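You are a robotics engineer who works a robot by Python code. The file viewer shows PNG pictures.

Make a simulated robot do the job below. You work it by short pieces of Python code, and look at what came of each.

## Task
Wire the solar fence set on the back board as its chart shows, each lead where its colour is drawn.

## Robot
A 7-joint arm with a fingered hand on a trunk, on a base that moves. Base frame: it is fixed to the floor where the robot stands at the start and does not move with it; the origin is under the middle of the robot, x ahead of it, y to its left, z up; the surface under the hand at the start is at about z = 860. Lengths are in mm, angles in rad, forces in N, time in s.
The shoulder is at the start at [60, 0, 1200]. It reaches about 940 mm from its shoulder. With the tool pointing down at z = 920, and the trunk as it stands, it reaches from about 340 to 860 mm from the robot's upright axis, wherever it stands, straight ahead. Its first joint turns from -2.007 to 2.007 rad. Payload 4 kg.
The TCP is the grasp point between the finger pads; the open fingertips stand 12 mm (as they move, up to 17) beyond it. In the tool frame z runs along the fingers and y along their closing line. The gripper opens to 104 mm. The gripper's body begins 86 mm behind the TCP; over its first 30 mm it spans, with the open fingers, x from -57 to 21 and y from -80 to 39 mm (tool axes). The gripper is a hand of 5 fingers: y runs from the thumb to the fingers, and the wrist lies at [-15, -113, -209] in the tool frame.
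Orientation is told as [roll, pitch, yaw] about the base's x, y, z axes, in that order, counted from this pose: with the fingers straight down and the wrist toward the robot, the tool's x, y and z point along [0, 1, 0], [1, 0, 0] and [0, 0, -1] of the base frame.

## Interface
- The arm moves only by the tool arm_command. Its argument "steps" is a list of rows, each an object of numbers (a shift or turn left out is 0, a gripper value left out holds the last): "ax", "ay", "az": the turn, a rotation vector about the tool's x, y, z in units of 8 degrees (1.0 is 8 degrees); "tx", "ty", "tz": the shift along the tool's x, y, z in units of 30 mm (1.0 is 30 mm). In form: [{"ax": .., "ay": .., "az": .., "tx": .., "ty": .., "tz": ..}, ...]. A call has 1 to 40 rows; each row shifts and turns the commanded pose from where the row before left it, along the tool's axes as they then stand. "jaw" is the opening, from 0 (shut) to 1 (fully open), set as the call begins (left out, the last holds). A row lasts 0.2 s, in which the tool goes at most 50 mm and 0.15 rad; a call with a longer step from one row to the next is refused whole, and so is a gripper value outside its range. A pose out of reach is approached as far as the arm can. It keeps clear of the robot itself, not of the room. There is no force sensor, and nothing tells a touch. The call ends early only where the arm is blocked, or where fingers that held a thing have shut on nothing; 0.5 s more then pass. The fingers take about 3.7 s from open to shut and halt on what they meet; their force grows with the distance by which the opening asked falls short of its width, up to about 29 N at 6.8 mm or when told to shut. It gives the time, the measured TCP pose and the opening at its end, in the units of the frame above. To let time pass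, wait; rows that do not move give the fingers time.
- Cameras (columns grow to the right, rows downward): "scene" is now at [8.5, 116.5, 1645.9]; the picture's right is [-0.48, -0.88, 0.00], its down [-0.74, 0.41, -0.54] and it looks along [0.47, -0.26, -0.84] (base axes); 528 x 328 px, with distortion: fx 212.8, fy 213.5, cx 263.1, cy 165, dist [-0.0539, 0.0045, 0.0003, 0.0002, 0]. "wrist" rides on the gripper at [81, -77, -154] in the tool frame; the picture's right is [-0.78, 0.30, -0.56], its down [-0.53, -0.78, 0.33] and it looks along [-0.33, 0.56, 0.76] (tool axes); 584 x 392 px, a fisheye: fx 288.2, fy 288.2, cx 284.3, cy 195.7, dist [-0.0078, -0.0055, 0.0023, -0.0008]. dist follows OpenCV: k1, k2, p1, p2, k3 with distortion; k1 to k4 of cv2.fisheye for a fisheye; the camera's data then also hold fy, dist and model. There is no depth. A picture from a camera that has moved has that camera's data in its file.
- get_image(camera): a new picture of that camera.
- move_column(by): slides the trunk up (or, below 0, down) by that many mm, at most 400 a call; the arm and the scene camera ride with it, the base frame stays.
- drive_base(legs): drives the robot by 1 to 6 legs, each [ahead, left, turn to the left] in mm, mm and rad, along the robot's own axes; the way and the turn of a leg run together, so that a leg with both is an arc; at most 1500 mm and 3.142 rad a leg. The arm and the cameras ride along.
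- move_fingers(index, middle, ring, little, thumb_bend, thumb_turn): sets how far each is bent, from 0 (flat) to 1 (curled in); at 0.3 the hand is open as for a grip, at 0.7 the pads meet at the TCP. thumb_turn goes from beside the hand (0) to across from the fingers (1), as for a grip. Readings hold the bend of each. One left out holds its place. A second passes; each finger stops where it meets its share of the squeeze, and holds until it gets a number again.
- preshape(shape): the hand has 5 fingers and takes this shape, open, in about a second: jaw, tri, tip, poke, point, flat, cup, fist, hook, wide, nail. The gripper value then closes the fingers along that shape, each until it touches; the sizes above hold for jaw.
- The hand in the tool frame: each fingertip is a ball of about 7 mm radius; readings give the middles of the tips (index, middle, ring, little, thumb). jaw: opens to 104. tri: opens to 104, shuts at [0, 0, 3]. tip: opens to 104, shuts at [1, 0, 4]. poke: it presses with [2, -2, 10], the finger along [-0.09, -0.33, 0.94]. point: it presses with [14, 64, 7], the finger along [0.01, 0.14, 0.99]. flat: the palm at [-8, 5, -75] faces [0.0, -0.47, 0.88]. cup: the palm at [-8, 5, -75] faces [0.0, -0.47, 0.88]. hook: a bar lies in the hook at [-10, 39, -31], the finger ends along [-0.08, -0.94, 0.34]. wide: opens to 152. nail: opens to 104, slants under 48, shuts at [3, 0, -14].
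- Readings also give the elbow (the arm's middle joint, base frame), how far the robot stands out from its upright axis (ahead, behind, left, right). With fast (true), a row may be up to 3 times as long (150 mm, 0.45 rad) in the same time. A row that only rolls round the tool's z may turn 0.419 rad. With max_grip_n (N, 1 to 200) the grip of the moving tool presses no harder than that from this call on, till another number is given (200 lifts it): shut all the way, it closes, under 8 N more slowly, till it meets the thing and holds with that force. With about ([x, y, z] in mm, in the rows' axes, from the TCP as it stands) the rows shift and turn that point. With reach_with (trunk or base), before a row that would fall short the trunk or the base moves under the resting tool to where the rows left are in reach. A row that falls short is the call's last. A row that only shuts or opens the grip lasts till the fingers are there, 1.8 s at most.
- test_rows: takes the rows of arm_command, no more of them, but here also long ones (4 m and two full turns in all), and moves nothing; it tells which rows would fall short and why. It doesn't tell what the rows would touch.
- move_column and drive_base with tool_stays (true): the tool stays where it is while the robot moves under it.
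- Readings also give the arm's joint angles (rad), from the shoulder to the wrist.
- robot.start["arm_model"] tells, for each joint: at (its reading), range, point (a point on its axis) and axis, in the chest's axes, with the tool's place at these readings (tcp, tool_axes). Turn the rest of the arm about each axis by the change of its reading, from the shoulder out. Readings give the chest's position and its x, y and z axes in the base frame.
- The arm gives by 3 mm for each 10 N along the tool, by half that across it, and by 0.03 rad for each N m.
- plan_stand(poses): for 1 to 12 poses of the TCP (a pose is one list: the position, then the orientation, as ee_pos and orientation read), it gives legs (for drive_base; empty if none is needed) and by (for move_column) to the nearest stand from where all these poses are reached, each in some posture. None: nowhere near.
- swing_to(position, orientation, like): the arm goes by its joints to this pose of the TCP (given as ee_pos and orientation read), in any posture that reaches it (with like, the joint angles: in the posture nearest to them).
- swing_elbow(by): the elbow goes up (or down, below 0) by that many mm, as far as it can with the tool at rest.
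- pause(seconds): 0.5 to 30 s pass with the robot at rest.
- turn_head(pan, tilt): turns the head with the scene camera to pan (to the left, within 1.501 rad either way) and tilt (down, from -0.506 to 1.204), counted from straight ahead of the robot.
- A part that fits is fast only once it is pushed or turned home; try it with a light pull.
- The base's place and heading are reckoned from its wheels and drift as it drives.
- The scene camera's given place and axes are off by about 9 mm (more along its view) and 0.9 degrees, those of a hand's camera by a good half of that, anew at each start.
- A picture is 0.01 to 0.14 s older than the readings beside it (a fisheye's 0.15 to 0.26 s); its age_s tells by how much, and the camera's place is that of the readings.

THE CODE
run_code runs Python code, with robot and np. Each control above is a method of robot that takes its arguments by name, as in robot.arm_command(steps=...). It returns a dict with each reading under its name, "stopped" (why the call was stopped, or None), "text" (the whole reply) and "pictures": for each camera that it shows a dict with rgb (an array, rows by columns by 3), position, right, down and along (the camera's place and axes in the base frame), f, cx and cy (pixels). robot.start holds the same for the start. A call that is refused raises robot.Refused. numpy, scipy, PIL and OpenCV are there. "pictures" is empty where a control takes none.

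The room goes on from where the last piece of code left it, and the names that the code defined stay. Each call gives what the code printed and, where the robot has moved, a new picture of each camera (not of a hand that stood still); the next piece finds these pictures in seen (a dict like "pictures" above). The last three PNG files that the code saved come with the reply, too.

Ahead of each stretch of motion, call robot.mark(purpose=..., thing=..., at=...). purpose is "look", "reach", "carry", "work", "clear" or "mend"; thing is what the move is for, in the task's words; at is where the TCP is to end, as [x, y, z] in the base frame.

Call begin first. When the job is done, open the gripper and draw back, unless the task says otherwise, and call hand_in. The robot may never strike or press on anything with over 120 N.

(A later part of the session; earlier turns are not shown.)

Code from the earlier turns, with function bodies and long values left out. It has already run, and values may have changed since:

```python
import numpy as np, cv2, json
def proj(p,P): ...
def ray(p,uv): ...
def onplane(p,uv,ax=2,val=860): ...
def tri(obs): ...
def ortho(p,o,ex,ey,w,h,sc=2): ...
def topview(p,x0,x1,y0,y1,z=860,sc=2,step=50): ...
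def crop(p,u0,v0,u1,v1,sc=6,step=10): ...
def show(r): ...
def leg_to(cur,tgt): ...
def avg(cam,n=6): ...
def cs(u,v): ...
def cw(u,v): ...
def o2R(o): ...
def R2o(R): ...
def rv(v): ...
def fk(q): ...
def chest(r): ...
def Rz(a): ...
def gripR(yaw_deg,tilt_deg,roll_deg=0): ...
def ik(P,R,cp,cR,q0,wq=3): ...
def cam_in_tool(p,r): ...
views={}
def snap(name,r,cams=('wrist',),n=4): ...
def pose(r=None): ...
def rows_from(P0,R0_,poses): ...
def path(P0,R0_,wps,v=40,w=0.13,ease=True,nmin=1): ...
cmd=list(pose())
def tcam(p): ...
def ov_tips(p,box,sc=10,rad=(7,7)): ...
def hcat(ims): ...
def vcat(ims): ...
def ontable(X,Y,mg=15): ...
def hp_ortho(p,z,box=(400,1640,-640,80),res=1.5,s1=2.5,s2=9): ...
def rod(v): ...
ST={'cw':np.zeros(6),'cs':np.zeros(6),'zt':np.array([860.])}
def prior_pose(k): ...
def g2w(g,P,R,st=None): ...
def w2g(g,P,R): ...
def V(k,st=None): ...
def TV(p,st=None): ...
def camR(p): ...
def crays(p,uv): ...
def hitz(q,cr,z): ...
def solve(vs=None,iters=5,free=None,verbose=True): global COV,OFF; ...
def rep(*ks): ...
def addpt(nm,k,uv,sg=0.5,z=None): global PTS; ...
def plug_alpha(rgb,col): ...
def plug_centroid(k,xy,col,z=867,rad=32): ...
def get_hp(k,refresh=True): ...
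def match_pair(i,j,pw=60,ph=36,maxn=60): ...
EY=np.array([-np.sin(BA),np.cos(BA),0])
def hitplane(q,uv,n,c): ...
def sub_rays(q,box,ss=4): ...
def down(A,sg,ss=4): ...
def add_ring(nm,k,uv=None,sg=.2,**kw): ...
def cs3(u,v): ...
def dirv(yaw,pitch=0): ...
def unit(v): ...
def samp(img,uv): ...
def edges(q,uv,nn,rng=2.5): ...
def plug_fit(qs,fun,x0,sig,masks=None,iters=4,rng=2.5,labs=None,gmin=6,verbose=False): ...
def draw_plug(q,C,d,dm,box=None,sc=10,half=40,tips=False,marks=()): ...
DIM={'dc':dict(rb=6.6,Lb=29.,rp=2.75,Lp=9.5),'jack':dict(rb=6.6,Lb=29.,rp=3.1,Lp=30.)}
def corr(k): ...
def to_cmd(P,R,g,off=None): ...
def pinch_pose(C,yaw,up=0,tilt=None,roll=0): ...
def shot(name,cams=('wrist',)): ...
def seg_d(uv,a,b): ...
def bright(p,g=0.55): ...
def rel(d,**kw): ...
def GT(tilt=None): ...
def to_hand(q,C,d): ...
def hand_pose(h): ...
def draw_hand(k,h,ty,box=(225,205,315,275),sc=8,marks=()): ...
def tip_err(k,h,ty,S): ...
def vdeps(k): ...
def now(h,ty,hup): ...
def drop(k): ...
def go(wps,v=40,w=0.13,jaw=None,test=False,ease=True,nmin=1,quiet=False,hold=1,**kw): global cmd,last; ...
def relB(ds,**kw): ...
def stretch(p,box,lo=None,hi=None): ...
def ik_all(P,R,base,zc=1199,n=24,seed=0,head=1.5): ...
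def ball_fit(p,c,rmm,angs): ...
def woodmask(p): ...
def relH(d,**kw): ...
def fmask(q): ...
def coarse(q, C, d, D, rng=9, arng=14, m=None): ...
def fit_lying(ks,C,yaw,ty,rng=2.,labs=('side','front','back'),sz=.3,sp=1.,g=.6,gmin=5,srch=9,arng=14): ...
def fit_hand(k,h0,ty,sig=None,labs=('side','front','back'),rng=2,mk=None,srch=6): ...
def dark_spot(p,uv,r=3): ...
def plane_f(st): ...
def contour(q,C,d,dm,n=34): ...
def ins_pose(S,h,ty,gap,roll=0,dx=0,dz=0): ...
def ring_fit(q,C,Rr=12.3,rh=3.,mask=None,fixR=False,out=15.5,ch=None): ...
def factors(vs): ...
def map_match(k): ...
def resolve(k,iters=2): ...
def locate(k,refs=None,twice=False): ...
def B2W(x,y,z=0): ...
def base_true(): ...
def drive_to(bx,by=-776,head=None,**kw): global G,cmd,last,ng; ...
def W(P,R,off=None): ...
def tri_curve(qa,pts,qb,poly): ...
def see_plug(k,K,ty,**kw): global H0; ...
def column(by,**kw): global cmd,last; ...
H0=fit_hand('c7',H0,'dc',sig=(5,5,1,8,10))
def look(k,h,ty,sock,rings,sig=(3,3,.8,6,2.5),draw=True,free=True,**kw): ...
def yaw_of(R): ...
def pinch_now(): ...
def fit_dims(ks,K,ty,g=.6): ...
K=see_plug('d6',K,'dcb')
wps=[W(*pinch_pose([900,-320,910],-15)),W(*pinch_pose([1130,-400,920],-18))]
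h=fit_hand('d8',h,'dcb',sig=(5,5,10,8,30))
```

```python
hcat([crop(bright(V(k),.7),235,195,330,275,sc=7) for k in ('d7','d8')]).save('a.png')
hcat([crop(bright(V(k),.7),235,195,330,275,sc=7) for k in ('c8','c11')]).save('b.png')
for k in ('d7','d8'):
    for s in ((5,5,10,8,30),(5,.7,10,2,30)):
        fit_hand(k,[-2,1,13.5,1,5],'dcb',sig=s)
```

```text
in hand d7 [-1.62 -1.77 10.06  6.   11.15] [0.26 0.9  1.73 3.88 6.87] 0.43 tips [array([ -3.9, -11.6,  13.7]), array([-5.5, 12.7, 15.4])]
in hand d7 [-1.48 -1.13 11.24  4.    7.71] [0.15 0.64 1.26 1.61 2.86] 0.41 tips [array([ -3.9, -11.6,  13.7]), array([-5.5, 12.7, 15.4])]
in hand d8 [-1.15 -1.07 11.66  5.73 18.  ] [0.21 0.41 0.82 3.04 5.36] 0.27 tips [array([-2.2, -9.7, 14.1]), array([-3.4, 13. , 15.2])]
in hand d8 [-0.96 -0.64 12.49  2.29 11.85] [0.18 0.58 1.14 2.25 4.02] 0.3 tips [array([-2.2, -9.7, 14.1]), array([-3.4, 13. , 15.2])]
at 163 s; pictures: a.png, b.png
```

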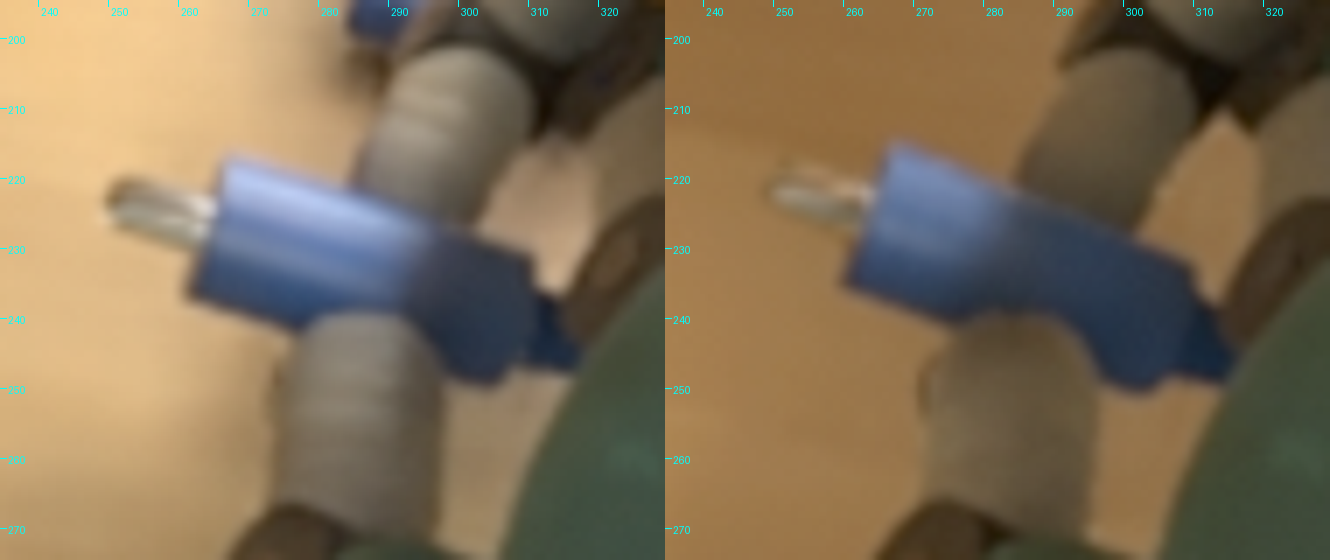

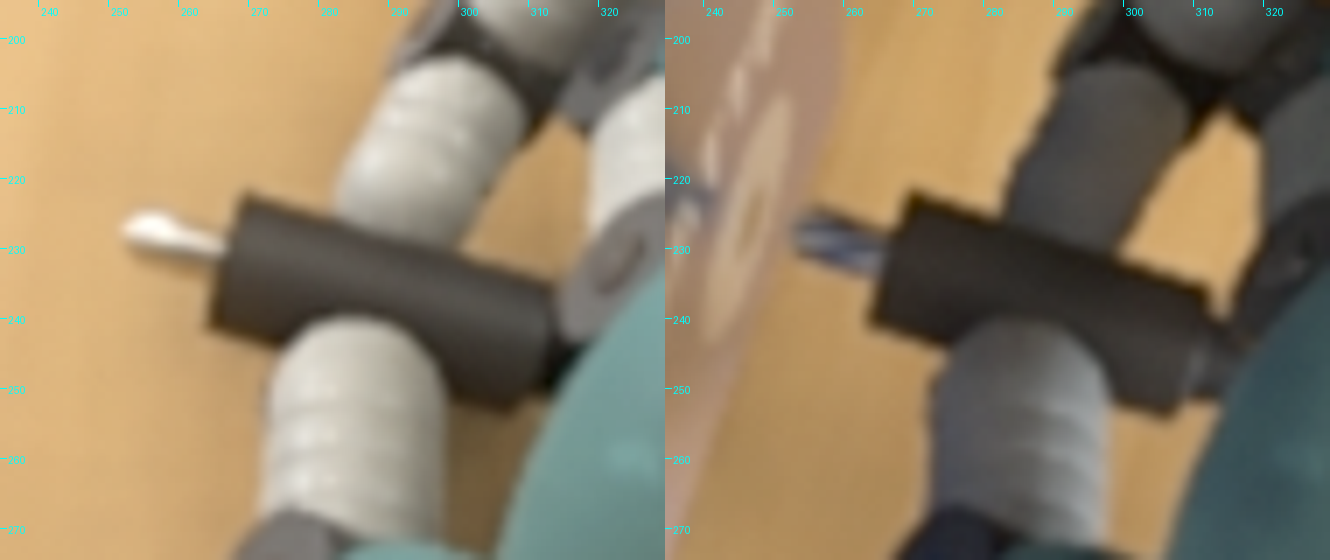

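```python
wps=[W(*pinch_pose([1250,-430,915],-16)),W(*pinch_pose([1400,-460,915],-13))]
go(wps,v=18,hold=2)
shot('d9',('scene','wrist')); locate('d9'); h=fit_hand('d9',[-1,0.2,14,1,7],'dcb',sig=(3,3,.8,3,10)); 
topview(V('d9s'),400,1300,-600,50,z=862,sc=1.4).save('a.png')
bt,hd=base_true()
for s in ('supply','load'):
    P,R=ins_pose(ST['p'+s],h,'dcb',-15)
    for a in ik_all(P,R,bt[:2],1273,n=12,head=hd): print(s,a)
```

```text
19 rows; stopped None t 167.8 pos [1407.8 -458.3  901.7] errB [ 2.3  3.4 -0. ] [0.005 0.002 0.004] gap 8.9 tips [3.1, 10.7, -15.2] [4.7, -13.2, -15.0] q [0.438, 1.799, -1.319, 0.55, -2.44, -1.45, -0.499] elbow [1031.9, -484.2, 1195.0] chest [863.4, -839.9, 1272.2]
d9 5 dv [ 0.07 -0.14  0.17 -0.34  0.05  0.53] g [-0.27  0.18  0.39]
in hand d9 [-0.5  -1.36 10.78  0.94 12.38] [0.2  0.69 1.35 2.23 3.99] 0.38 tips [array([ -4.4, -10.7,  14.9]), array([-2.9, 13.2, 15.5])]
supply (array([-0.07,  1.38, -1.21,  0.52,  0.62,  1.08,  1.42]), 0.48, array([ 865., -443., 1341.]))
supply (array([-0.09,  1.49, -1.65,  0.52, -2.05, -1.17, -1.8 ]), 0.48, array([ 860., -438., 1302.]))
supply (array([ 0.2 ,  1.21,  0.1 ,  0.52, -0.77,  1.11,  1.76]), 0.48, array([ 952., -471., 1396.]))
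supply (array([ 0.34,  1.27,  0.72,  0.52,  1.77, -1.24, -1.3 ]), 0.48, array([ 999., -480., 1376.]))
supply (array([ 0.12,  1.22, -0.21,  0.52, -0.46,  1.07,  1.7 ]), 0.48, array([ 927., -464., 1394.]))
at 168 s; pictures: scene, wrist, a.png
```

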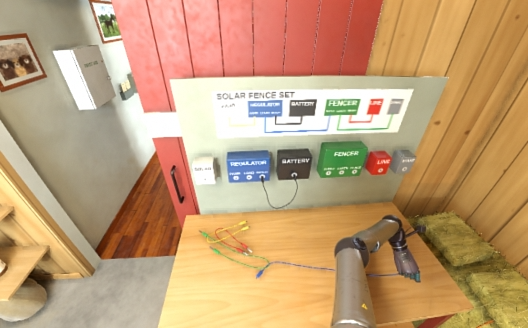

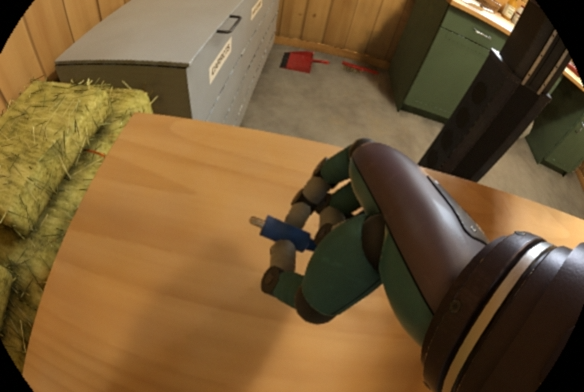

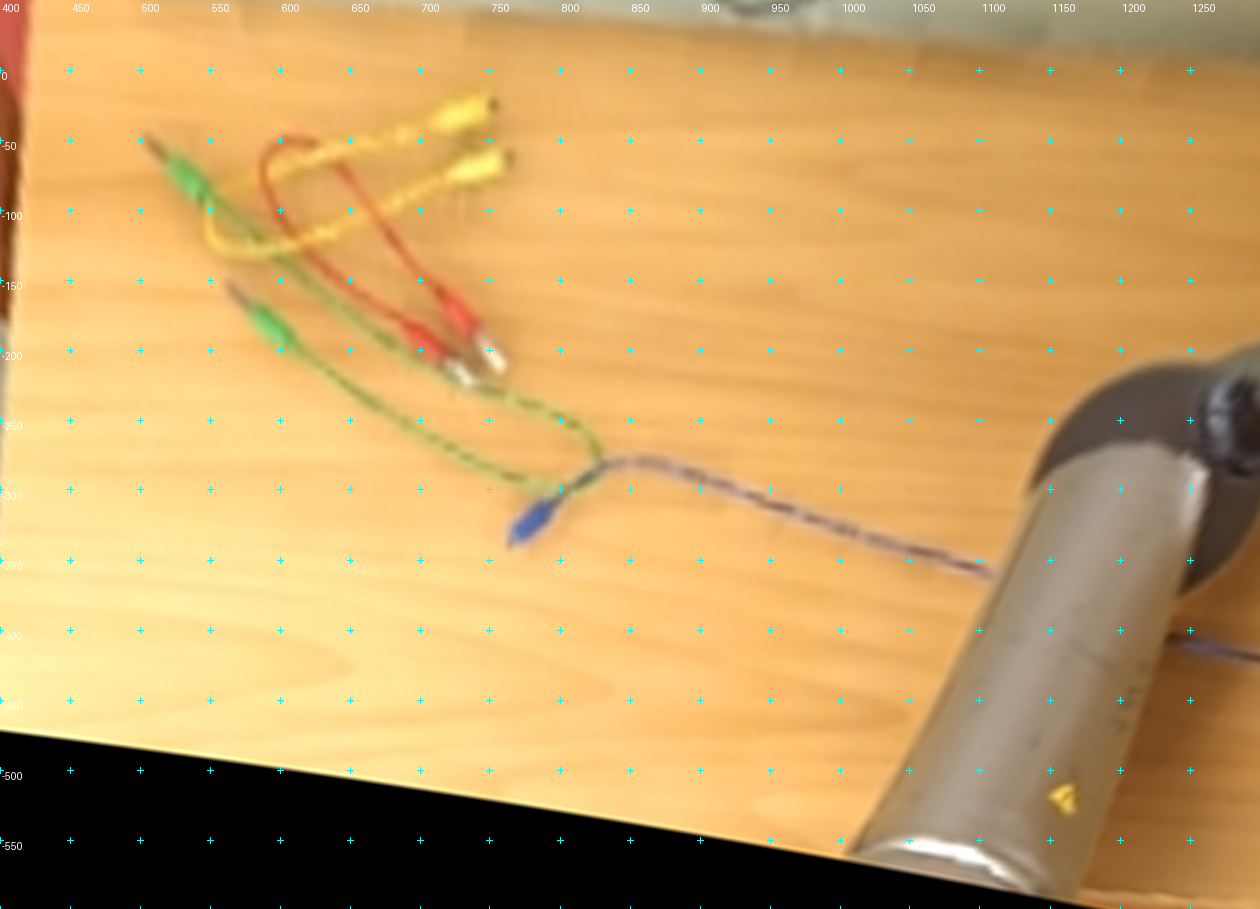

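```python
ims=[]
for k in ['a0','a1','w0','w1','w2','a2']:
    try:
        q=V(k); print(k,q['position'].round(),proj(q,np.array([592,-282,862.])).round())
        ims.append(topview(q,540,680,-340,-200,z=863,sc=3.5))
    except Exception as e: print(k,e)
vcat([hcat(ims[:3]),hcat(ims[3:])]).save('a.png')
topview(V('d9s'),730,900,-370,-220,z=863,sc=5).save('b.png')
for k in views:
    try:
        q=V(k); u=proj(q,np.array([592,-282,862.])); d=np.linalg.norm(q['position']-[592,-282,862])
        if 0<u[0]<q['rgb'].shape[1] and 0<u[1]<q['rgb'].shape[0] and d<700: print(k,u.round(),round(d))
    except Exception as e: pass
```

```text
a0 [ 822. -401. 1406.] [ 38. 179.]
a1 [ 822. -402. 1407.] [ 38. 179.]
w0 [ 474.  -11. 1407.] [257. 304.]
w1 [  445. -1014.  1406.] [-60.  66.]
w2 [ 911. -524. 1407.] [ 41. 113.]
a2 [ 762. -326. 1287.] [101. 401.]
a0 [ 38. 179.] 603
a1 [ 38. 179.] 603
w0 [257. 304.] 620
w2 [ 41. 113.] 676
b0 [109. 169.] 523
b1 [371.  65.] 464
b2 [387.  53.] 448
b3 [387.  50.] 450
b4 [381.  65.] 462
b5 [387.  51.] 451
b6 [387.  52.] 451
b7 [383.  62.] 459
b8 [291. 164.] 605
c1 [ 82. 198.] 540
c2 [257.  24.] 502
c3 [269.  18.] 496
c4 [269.  18.] 496
c5 [259.  14.] 494
c6 [259.  13.] 494
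c7 [258.  12.] 494
c8 [260.  22.] 499
c9 [217. 163.] 610
d1 [513. 308.] 313
d2 [522. 302.] 303
d3 [517. 270.] 323
d4 [526. 261.] 316
d5 [526. 260.] 315
d6 [527. 260.] 314
d7 [515. 269.] 327
at 168 s; pictures: a.png, b.png
```

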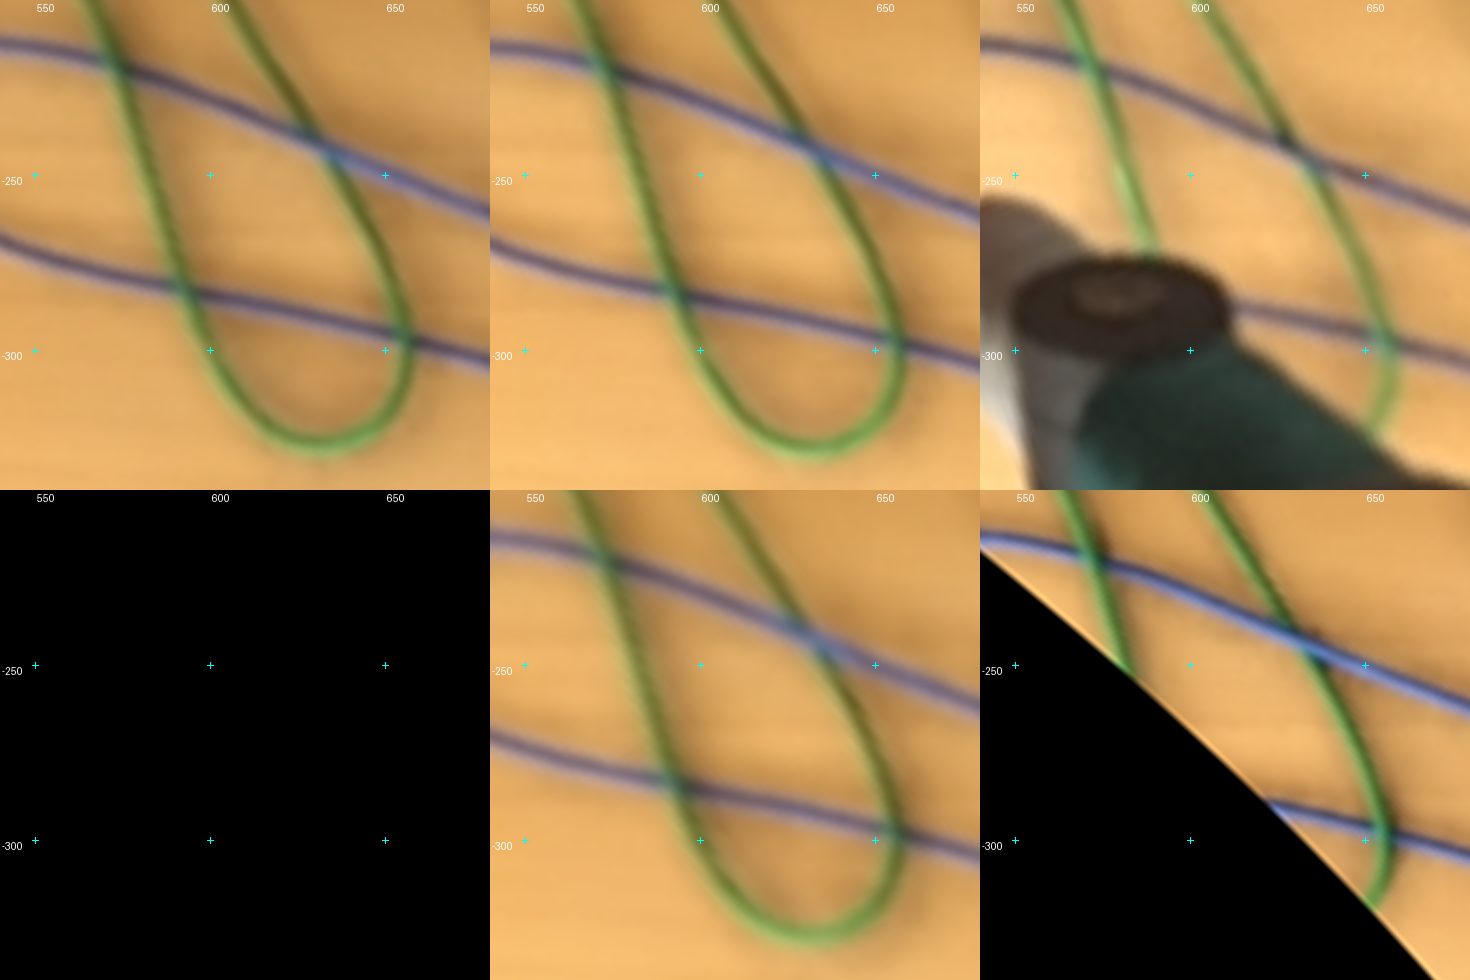

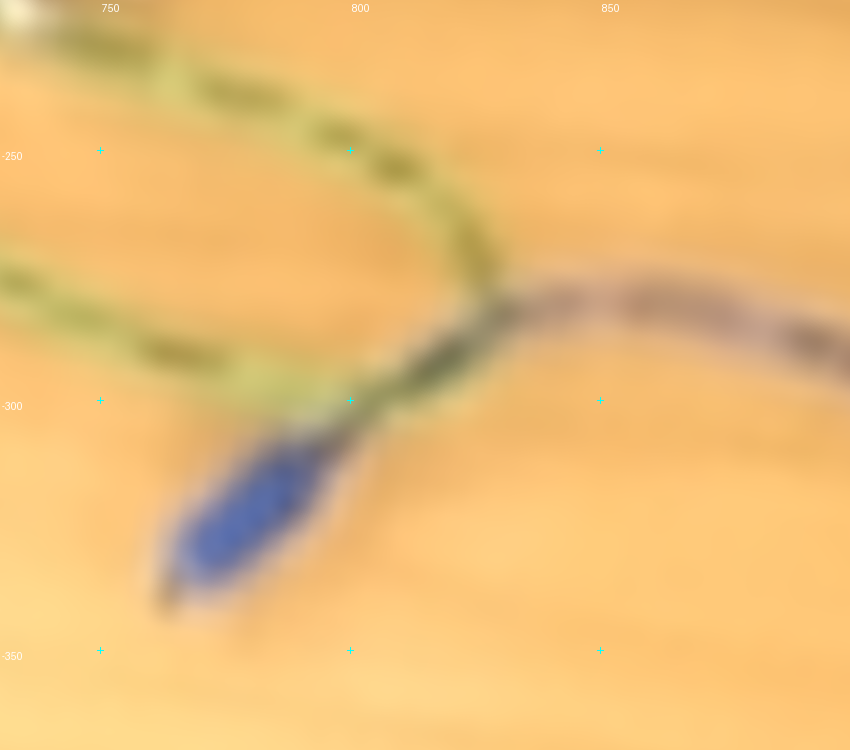

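```python
hcat([crop(bright(V(k),.7),235,195,330,275,sc=5) for k in ('d6','d7','d8','d9')]).save('a.png')
def fit_hand2(k,h0,ty,sig=(5,.6,10,2,30),srb=.4,sL=.4,labs=('side','front','back'),mk=None,g=.7):
    q=bright(TV(views[k]),g); D=DIM[ty]; m0=fmask(q); m=m0 if mk is None else (lambda uv,lab,sa:m0(uv)&mk(uv,lab,sa)); h0=np.array(h0,float)
    x,sd,e=plug_fit([q],lambda h:hand_pose(h[:5])+(dict(D,rb=h[5],Lb=h[6]),),np.r_[h0,D['rb'],D['Lb']],list(sig)+[srb,sL],masks=[m],labs=list(labs),rng=3,iters=6)
    c,d=hand_pose(x[:5]); a=proj(q,c); b=proj(q,c+d*24)
    print(k,x.round(2),sd.round(2),round(e,2),'uv',a.round(1),'slope',np.degrees(np.arctan2(a[1]-b[1],a[0]-b[0])).round(1)); return x
for k in ('d6','d7','d8','d9'): fit_hand2(k,[-1.5,.4,14.5,0,4],'dcb')
for k in ('c7','c8','c9','c10','c11','c12'): fit_hand2(k,[-4,2,13,0,2],'dc')
wps=[W(*pinch_pose([1470,-460,960],0)),W(*pinch_pose([1530,-450,1040],15))]
go(wps,v=18,test=True)
```

```text
d6 [-1.9   0.27 15.25  0.22  1.94  6.91 29.16] [0.23 0.56 1.13 1.59 3.17 0.08 0.25] 0.33 uv [286.6 233.5] slope 19.5
d7 [-1.72  0.35 14.25  2.44  1.86  6.62 29.29] [0.3  0.55 1.12 2.43 4.87 0.08 0.27] 0.37 uv [286.1 234.2] slope 17.5
d8 [-1.02  0.25 14.32  2.08 11.19  6.88 29.13] [0.17 0.58 1.17 2.14 3.94 0.08 0.31] 0.28 uv [285.2 233.7] slope 22.0
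d9 [-0.64  0.31 14.27  0.25 10.57  6.69 29.24] [0.13 0.56 1.13 1.44 2.79 0.07 0.28] 0.12 uv [284.6 233.6] slope 23.4
c7 [ -4.54   2.04  14.18  -8.12 -19.06   6.89  29.  ] [0.36 0.6  1.25 4.07 7.54 0.09 0.4 ] 0.53 uv [289.5 237.9] slope 17.5
c8 [-4.26  2.1  13.54  0.83 -4.1   6.57 29.12] [0.23 0.55 1.14 1.68 3.54 0.07 0.24] 0.13 uv [289.  238.3] slope 16.3
c9 [-4.31  2.01 12.94  1.48 -3.5   6.57 29.  ] [0.24 0.53 1.12 1.84 3.87 0.07 0.23] 0.13 uv [288.9 238.6] slope 16.0
c10 [-3.82  2.03 12.85  0.89  0.56  6.53 29.03] [0.22 0.53 1.12 1.65 3.47 0.07 0.24] 0.09 uv [288.2 238.4] slope 18.3
c11 [-3.82  2.04 12.88  1.05  0.7   6.51 29.05] [0.23 0.54 1.12 1.69 3.55 0.07 0.24] 0.1 uv [288.2 238.4] slope 18.2
c12 [-4.36  1.9  13.15  0.96  1.73  6.51 28.87] [0.22 0.55 1.15 1.66 3.48 0.07 0.25] 0.1 uv [289.1 238.3] slope 18.7
13 every row is in reach
at 168 s; pictures: scene, wrist, a.png
```

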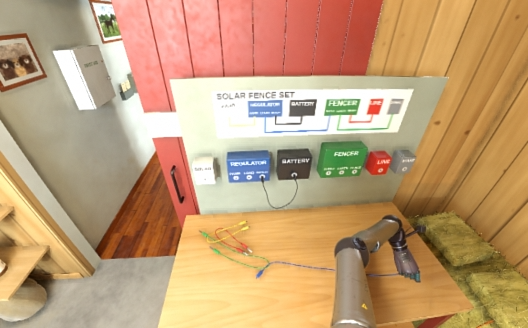

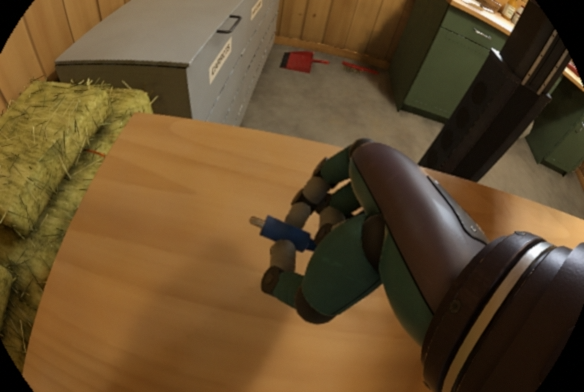

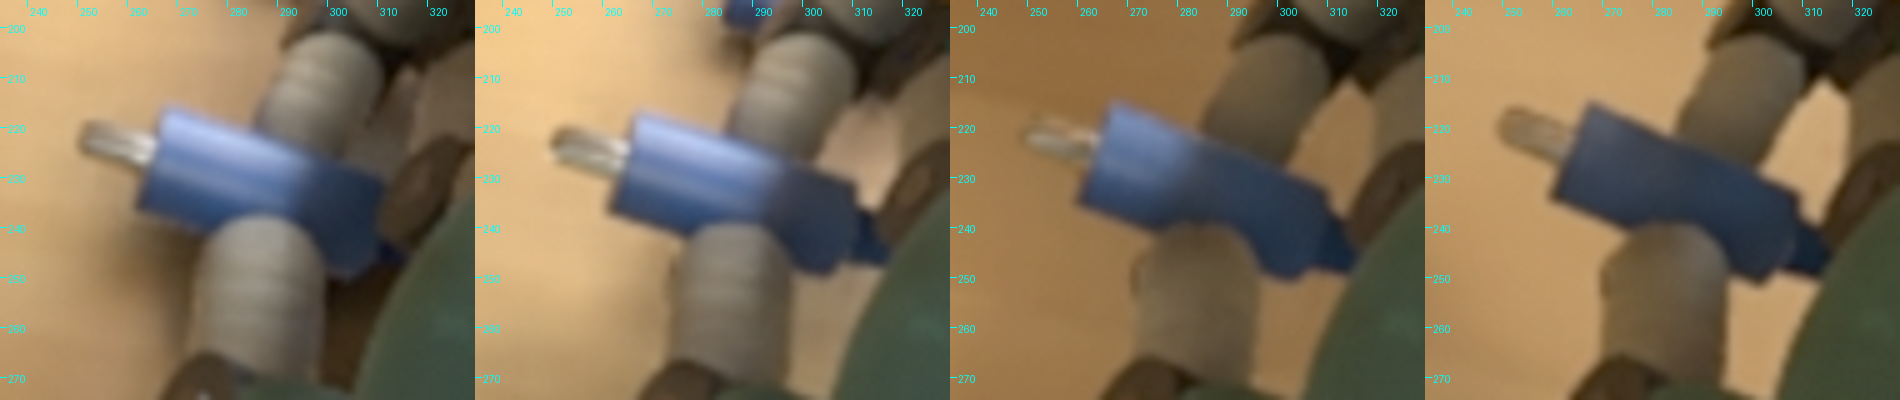

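```python
go(wps,v=20,hold=3)
shot('d10',('scene','wrist')); h=fit_hand2('d10',[-1,.6,14.5,0,10],'dcb')[:5]
topview(V('d10s'),400,1300,-600,50,z=862,sc=1.4).save('a.png')
```

```text
14 rows; stopped None t 170.6 pos [1538.8 -446.4 1025.6] errB [ 3.3  3.  -1.1] [ 0.006  0.002 -0.001] gap 9.0 tips [3.1, 10.7, -15.2] [3.9, -13.8, -15.3] q [0.597, 1.639, -1.436, 0.492, -2.428, -1.196, -1.052] elbow [1082.1, -510.8, 1249.1] chest [863.8, -840.0, 1272.3]
d10 [-0.95  0.49 14.48 -0.06 10.61  6.67 29.22] [0.13 0.56 1.14 1.44 2.8  0.06 0.28] 0.09 uv [285.  233.9] slope 23.7
at 171 s; pictures: scene, wrist, a.png
```

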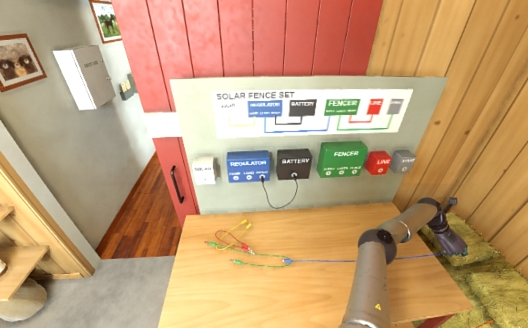

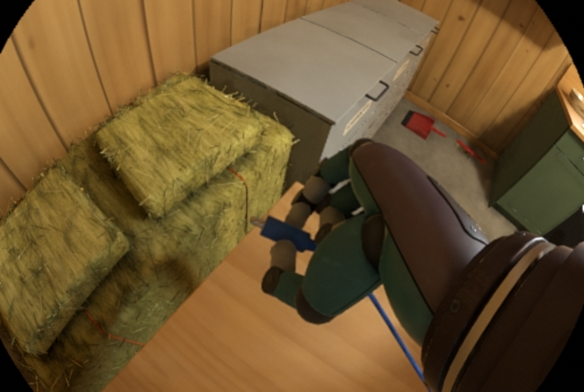

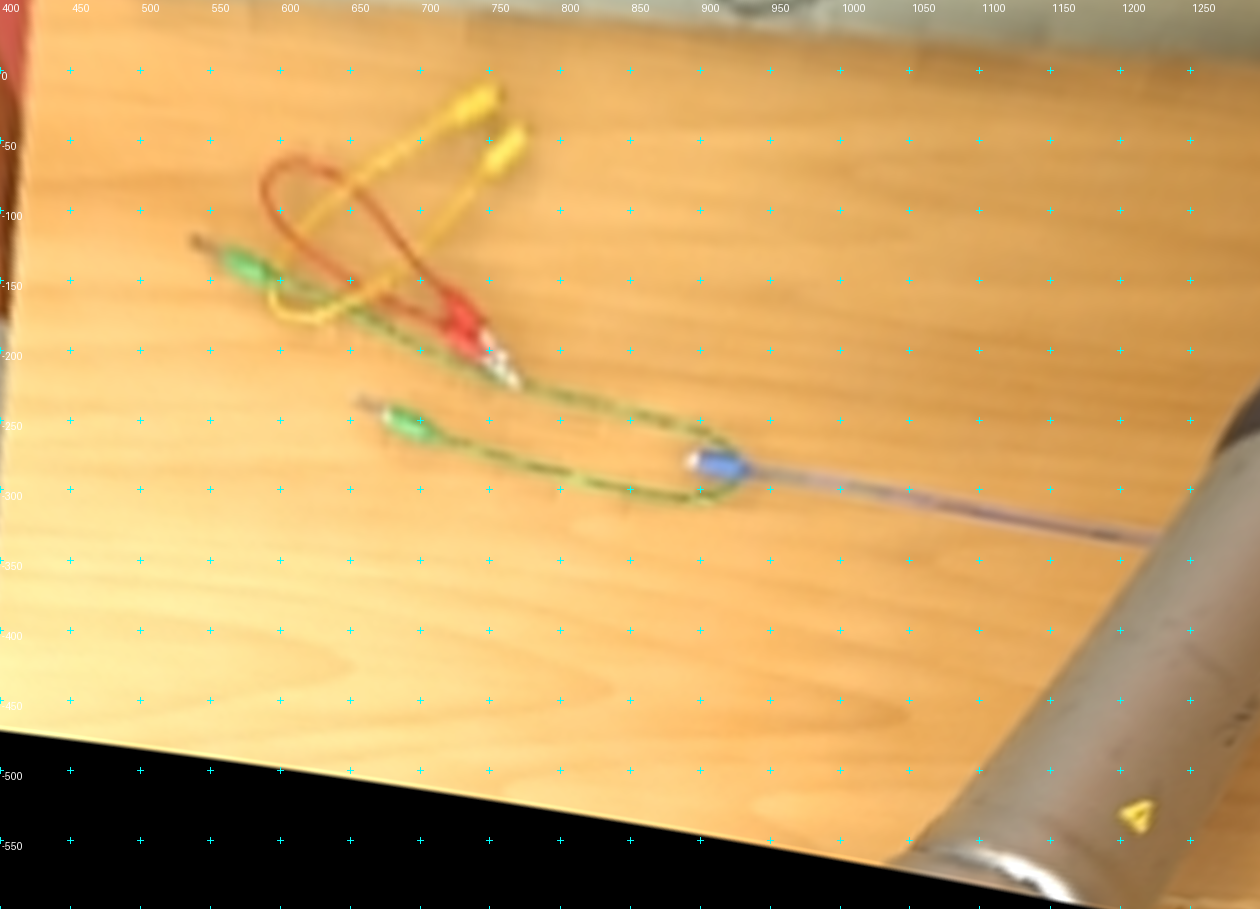

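```python
wps=[W(*pinch_pose([1490,-410,1230],22,tilt=30)),W(*pinch_pose([1430,-360,1400],35,tilt=30))]
t=go(wps,v=28,test=True)
if 'every row' in t['text']:
    robot.mark(purpose='carry',thing='blue lead, first plug',at=[float(v) for v in wps[-1][0]])
    go(wps,v=28,hold=3)
    shot('d11',('scene','wrist')); h=fit_hand2('d11',[-1,.6,14.5,0,10],'dcb')[:5]
    topview(V('d11s'),400,1300,-600,50,z=862,sc=1.4).save('a.png')
```

```text
17 every row is in reach

19 rows; stopped None t 175.0 pos [1437.7 -355.9 1385.9] errB [ 2.6  1.6 -1. ] [0.005 0.002 0.   ] gap 9.0 tips [3.1, 10.7, -15.2] [2.7, -12.7, -13.9] q [0.354, 1.096, -1.531, 0.567, -2.478, -1.408, -1.539] elbow [992.4, -496.2, 1434.6] chest [863.2, -839.8, 1272.3]
d11 [-1.36  0.73 14.53  2.7   7.25  6.66 29.55] [0.16 0.58 1.19 1.91 3.78 0.07 0.37] 0.21 uv [285.5 234.3] slope 19.7
at 175 s; pictures: scene, wrist, a.png
```

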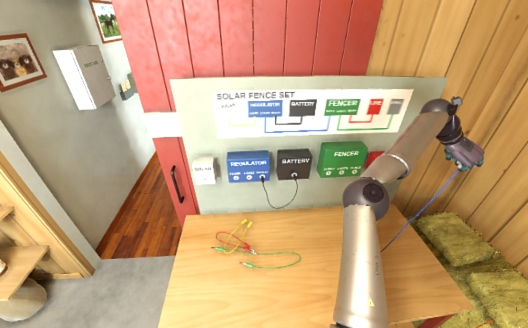

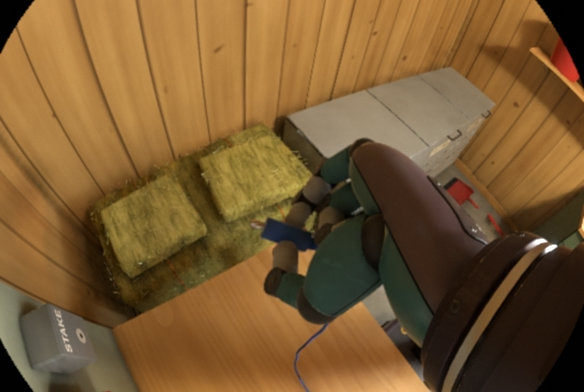

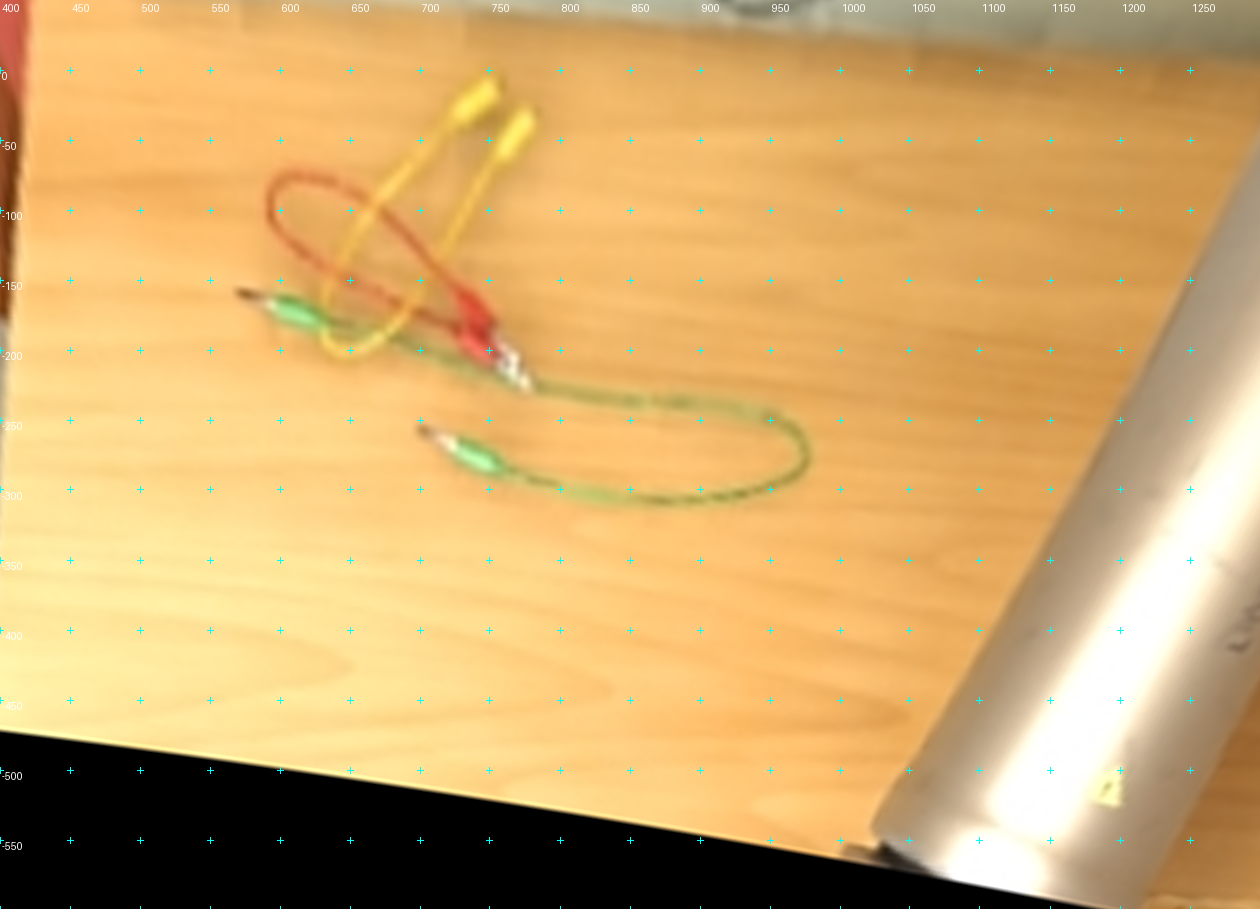

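```python
DIM['dcb']=dict(DIM['dc'],rb=6.68,Lb=29.25)
h=np.array([-1.3,.7,14.5,2,6.5])
S=ST['psupply']
robot.mark(purpose='carry',thing='blue lead, first plug, to SUPPLY',at=[float(v) for v in W(*ins_pose(S,h,'dcb',-8))[0]])
wps=[W(*pinch_pose([1370,-290,1250],58,tilt=28)),W(*pinch_pose([1200,-160,1175],82,tilt=26)),W(*ins_pose(S,h,'dcb',26))]
t=go(wps+[W(*ins_pose(S,h,'dcb',-18))],v=35,test=True)
if 'every row' in t['text']:
    go(wps,v=35,hold=3)
    shot('d12',('scene','wrist'))
    h2=fit_hand2('d12',h,'dcb')[:5]
    h,err=look('d12',h2,'dcb','supply',['supply','earth','fence'],sig=(3,.6,1,2,10),free=False,srch=0)
    crop(V('d12s'),280,130,400,260,sc=8).save('b.png')
```

```text
18 every row is in reach

19 rows; stopped None t 179.8 pos [1148.1 -101.6 1145.7] errB [-0.2  0.7  1.5] [0.01  0.003 0.001] gap 8.7 tips [2.8, 9.7, -13.4] [3.7, -13.5, -15.2] q [-0.286, 1.295, -1.258, 1.011, -2.382, -0.798, -1.859] elbow [795.0, -454.3, 1367.6] chest [860.6, -839.3, 1272.6]
d12 [-1.2   0.66 14.85  2.71  9.37  6.63 29.21] [0.14 0.55 1.12 1.49 2.92 0.06 0.27] 0.09 uv [285.3 234. ] slope 20.6
in hand d12 [-1.2   0.44 14.4   2.93  9.82] [0.13 0.32 0.65 1.16 2.24] 0.1 tips [array([-3.8, -9.7, 13.1]), array([-3.9, 13.5, 15.2])]
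supply d12 [214.73 210.41] R 12.3 rms 2.5 B [1151.638   30.089 1160.06 ]
earth d12 [248.17 140.76] R 12.5 rms 3.3 B [1216.617   30.05  1160.19 ]
fence d12 [272.63  93.51] R 12.29 rms 6.2 B [1281.427   30.066 1160.171]
17 dv [ 0.1   0.38 -0.19 -0.7   0.6   0.  ]
d12 tip-socket (right,in,up) [  0.09 -24.55   2.59] axis right/up deg [-0.9  6.8]
off [0.22 1.56 1.13] chest tilt [-0.0004, 0.0023, 1.0]
at 180 s; pictures: scene, wrist, a.png, b.png
```

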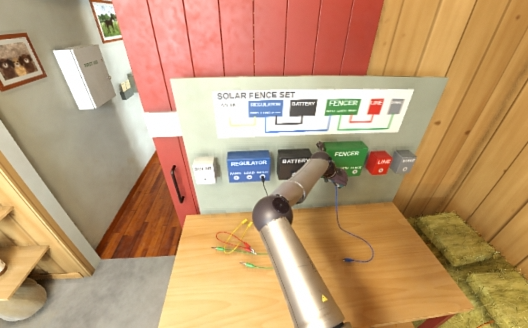

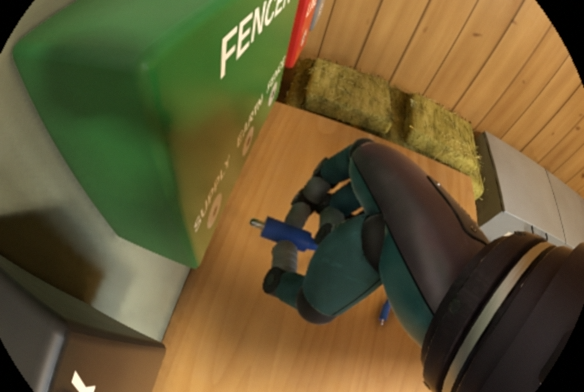

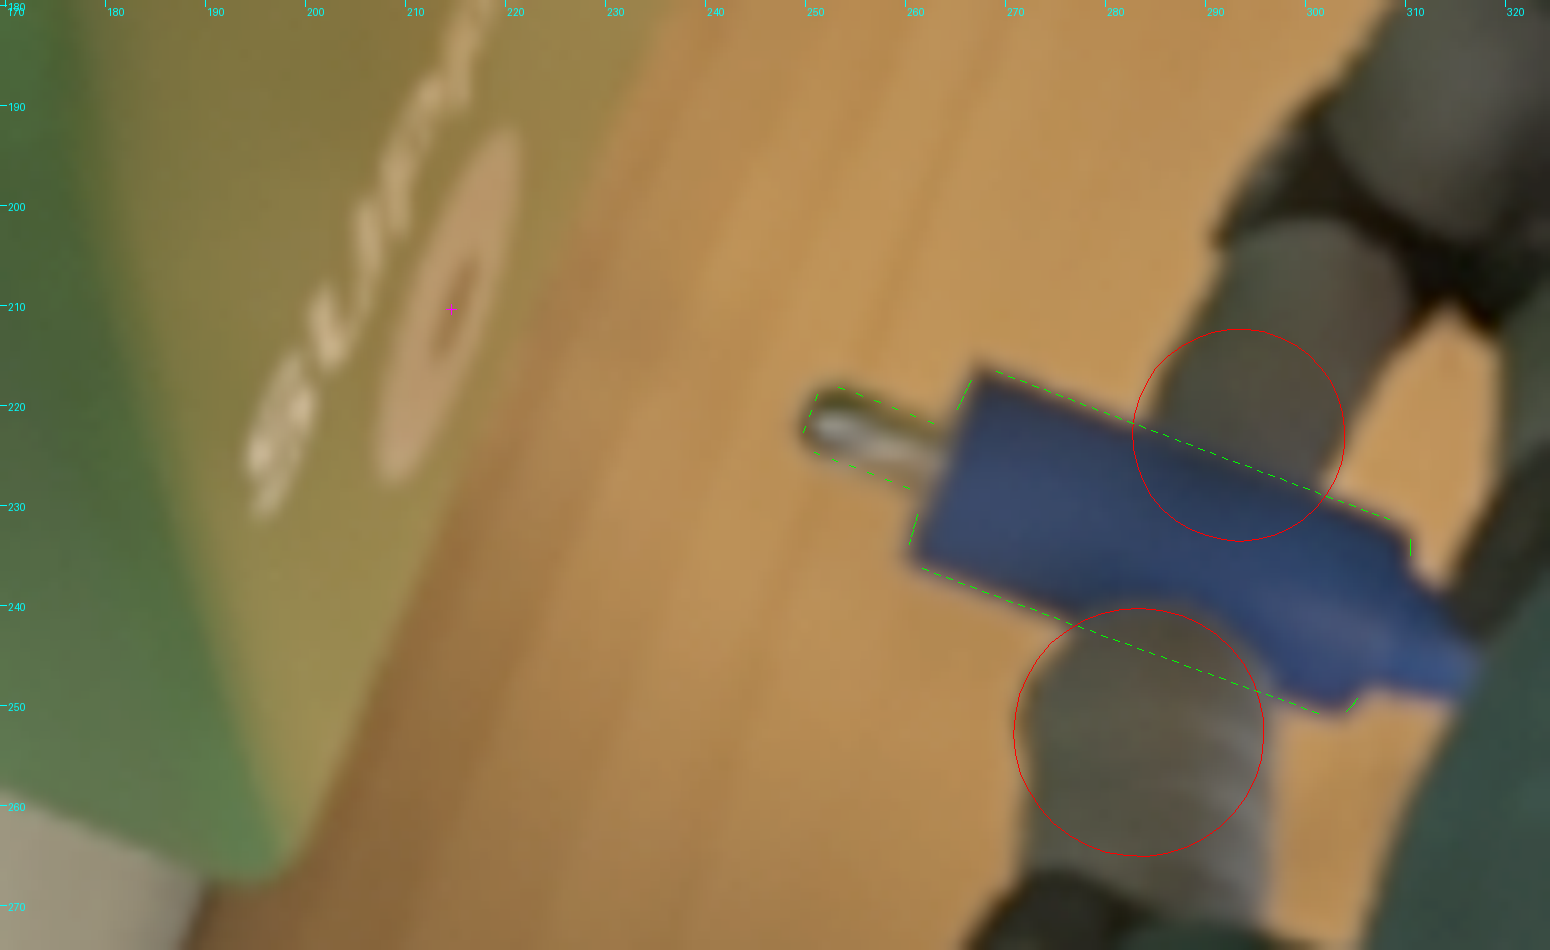

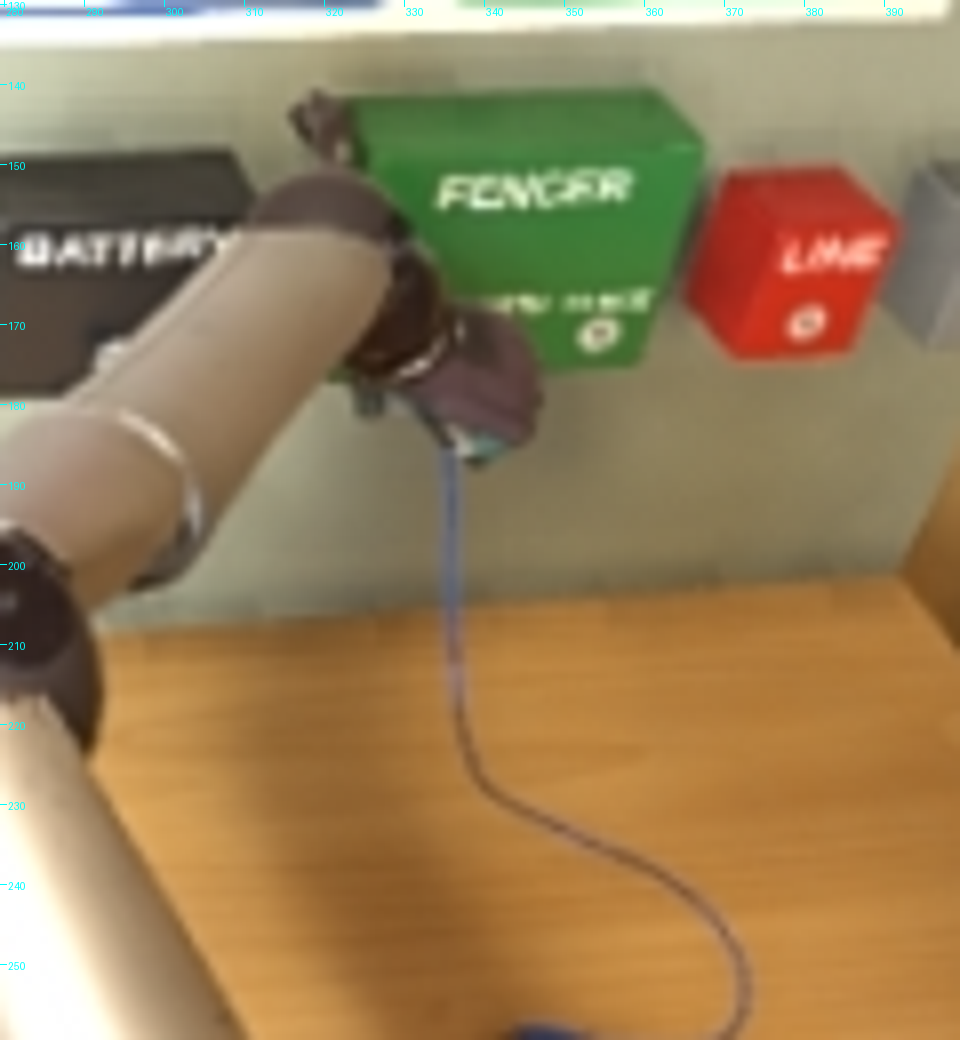

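```python
relB([[-0.1,21.5,-2.3]],v=8,hold=2)
shot('d13')
h2=fit_hand2('d13',[-1.2,.6,14.6,2,8],'dcb')[:5]
h,err=look('d13',h2,'dcb','supply',['supply'],sig=(3,.6,1,2,10),free=False,srch=0)
```

```text
7 rows; stopped None t 181.6 pos [1149.4  -80.  1144.5] errB [-0.3  0.9  2.6] [0.005 0.003 0.001] gap 8.7 tips [2.8, 9.7, -13.4] [3.7, -13.5, -15.2] q [-0.23, 1.335, -1.271, 0.878, -2.391, -0.855, -1.803] elbow [811.9, -445.9, 1352.6] chest [860.7, -839.2, 1272.5]
d13 [-1.16  0.62 14.74  2.79  9.51  6.63 29.29] [0.14 0.55 1.11 1.51 2.97 0.06 0.28] 0.11 uv [285.3 234. ] slope 20.6
in hand d13 [-1.16  0.49 14.44  3.08 10.17] [0.13 0.31 0.62 1.21 2.31] 0.11 tips [array([-3.8, -9.7, 13.1]), array([-3.9, 13.5, 15.2])]
supply d13 [244.98 220.22] R 12.3 rms 2.9 B [1150.956   30.225 1159.795]
12 dv [ 0.57  0.07 -0.58  0.74  2.11 -0.89]
d13 tip-socket (right,in,up) [ 0.28 -3.62  0.97] axis right/up deg [-1.1  7. ]
off [0.61 0.85 1.67] chest tilt [-0.0003, 0.0024, 1.0]
at 182 s; pictures: scene, wrist, a.png
```

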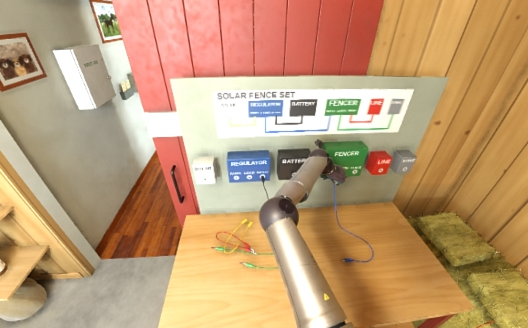

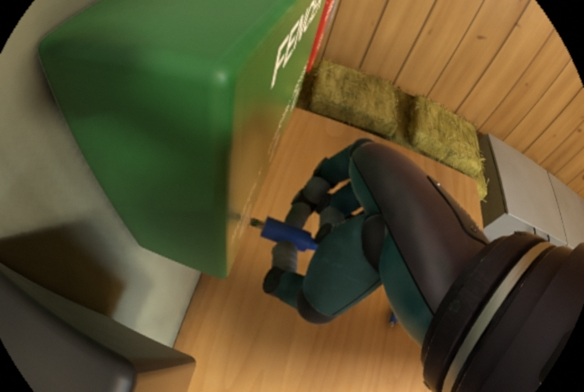

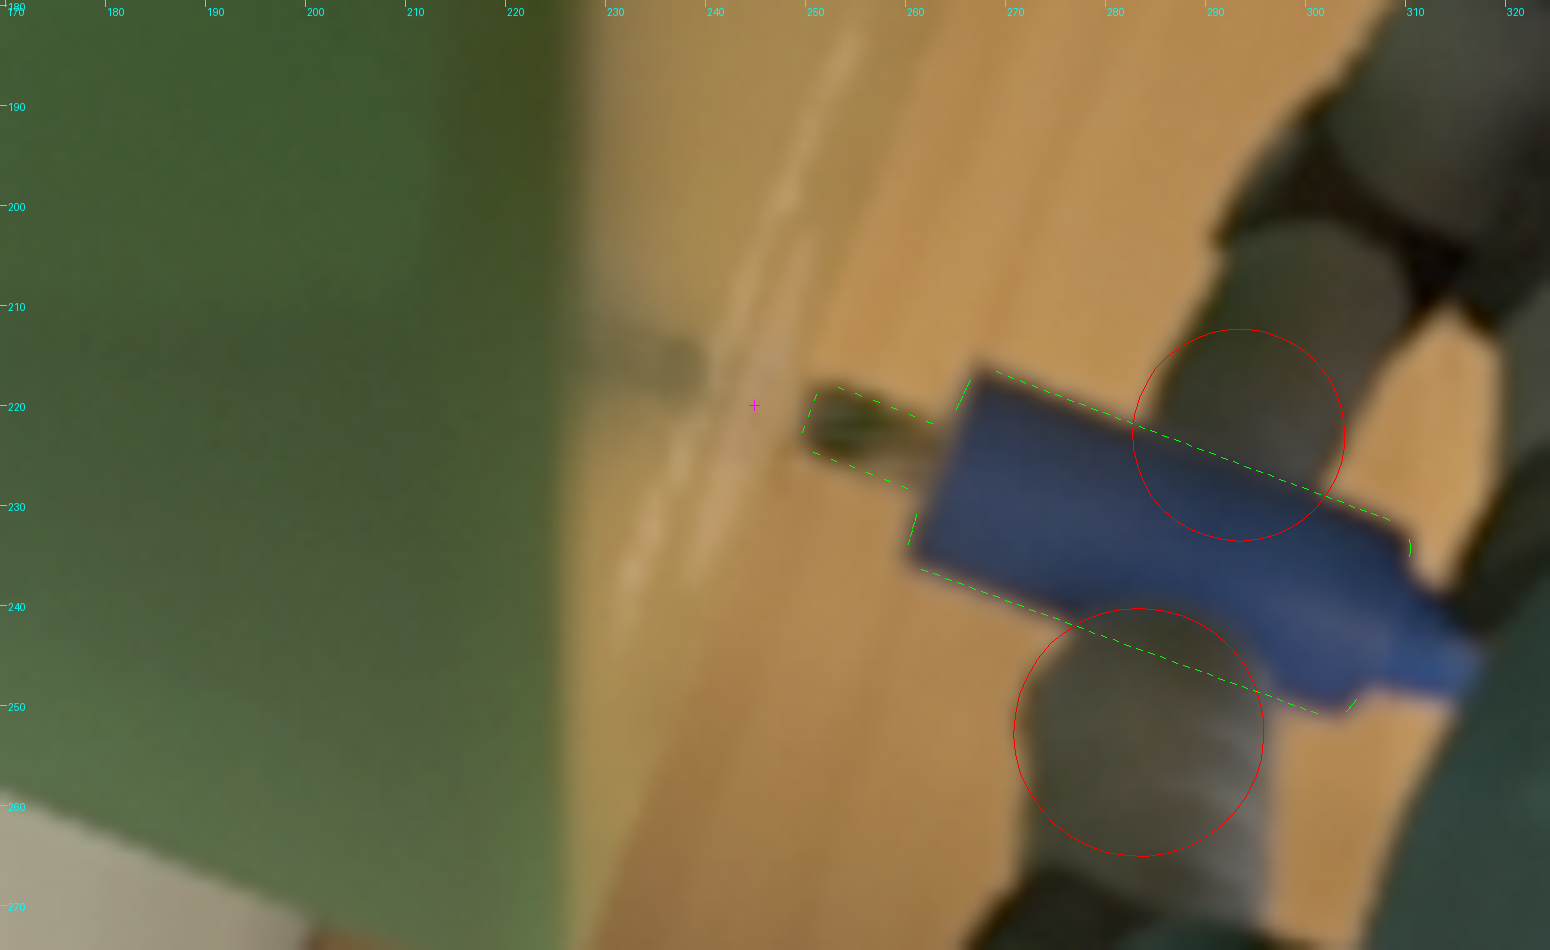

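```python
robot.mark(purpose='work',thing='blue lead, first plug, into SUPPLY',at=[float(v) for v in cmd[0]+EY*12])
def look2(k,sock,ty,h0=None,rings=(),sig=(3,.6,1,2,10),mk=None):
    global h
    shot(k); h0=h if h0 is None else h0
    h2=fit_hand2(k,h0,ty,mk=mk)[:5]
    h,err=look(k,h2,ty,sock,list(rings),sig=sig,free=False,srch=0,mk=mk); return err
relB([[-0.1,7.0,-0.5]],v=2.0,hold=2)
look2('d14','supply','dcb',[-1.2,.6,14.6,2,8])
```

```text
8 rows; stopped None t 183.6 pos [1151.   -74.5 1143.2] errB [ 1.  -0.5  1.8] [0.007 0.004 0.001] gap 8.7 tips [3.6, 9.6, -14.9] [3.0, -11.2, -15.7] q [-0.211, 1.347, -1.274, 0.833, -2.393, -0.874, -1.782] elbow [817.9, -444.3, 1349.6] chest [860.8, -839.6, 1272.5]
d14 [-1.92  0.68 15.73  4.4   5.53  6.6  29.38] [0.15 0.57 1.15 1.69 3.3  0.07 0.33] 0.14 uv [286.6 233.8] slope 17.4
in hand d14 [-1.94  0.47 15.27  5.19  7.1 ] [0.13 0.35 0.68 1.13 2.18] 0.14 tips [array([-3.8, -9.6, 14.8]), array([-4.7, 11.2, 15.3])]
11 dv [ 0.55 -0.01 -0.41  1.25  0.11 -1.4 ]
d14 tip-socket (right,in,up) [ 0.27  1.93 -0.45] axis right/up deg [-3.1  4. ]
off [ 1.59 -0.    1.13] chest tilt [-0.0003, 0.0021, 1.0]
at 184 s; pictures: scene, wrist, a.png
```

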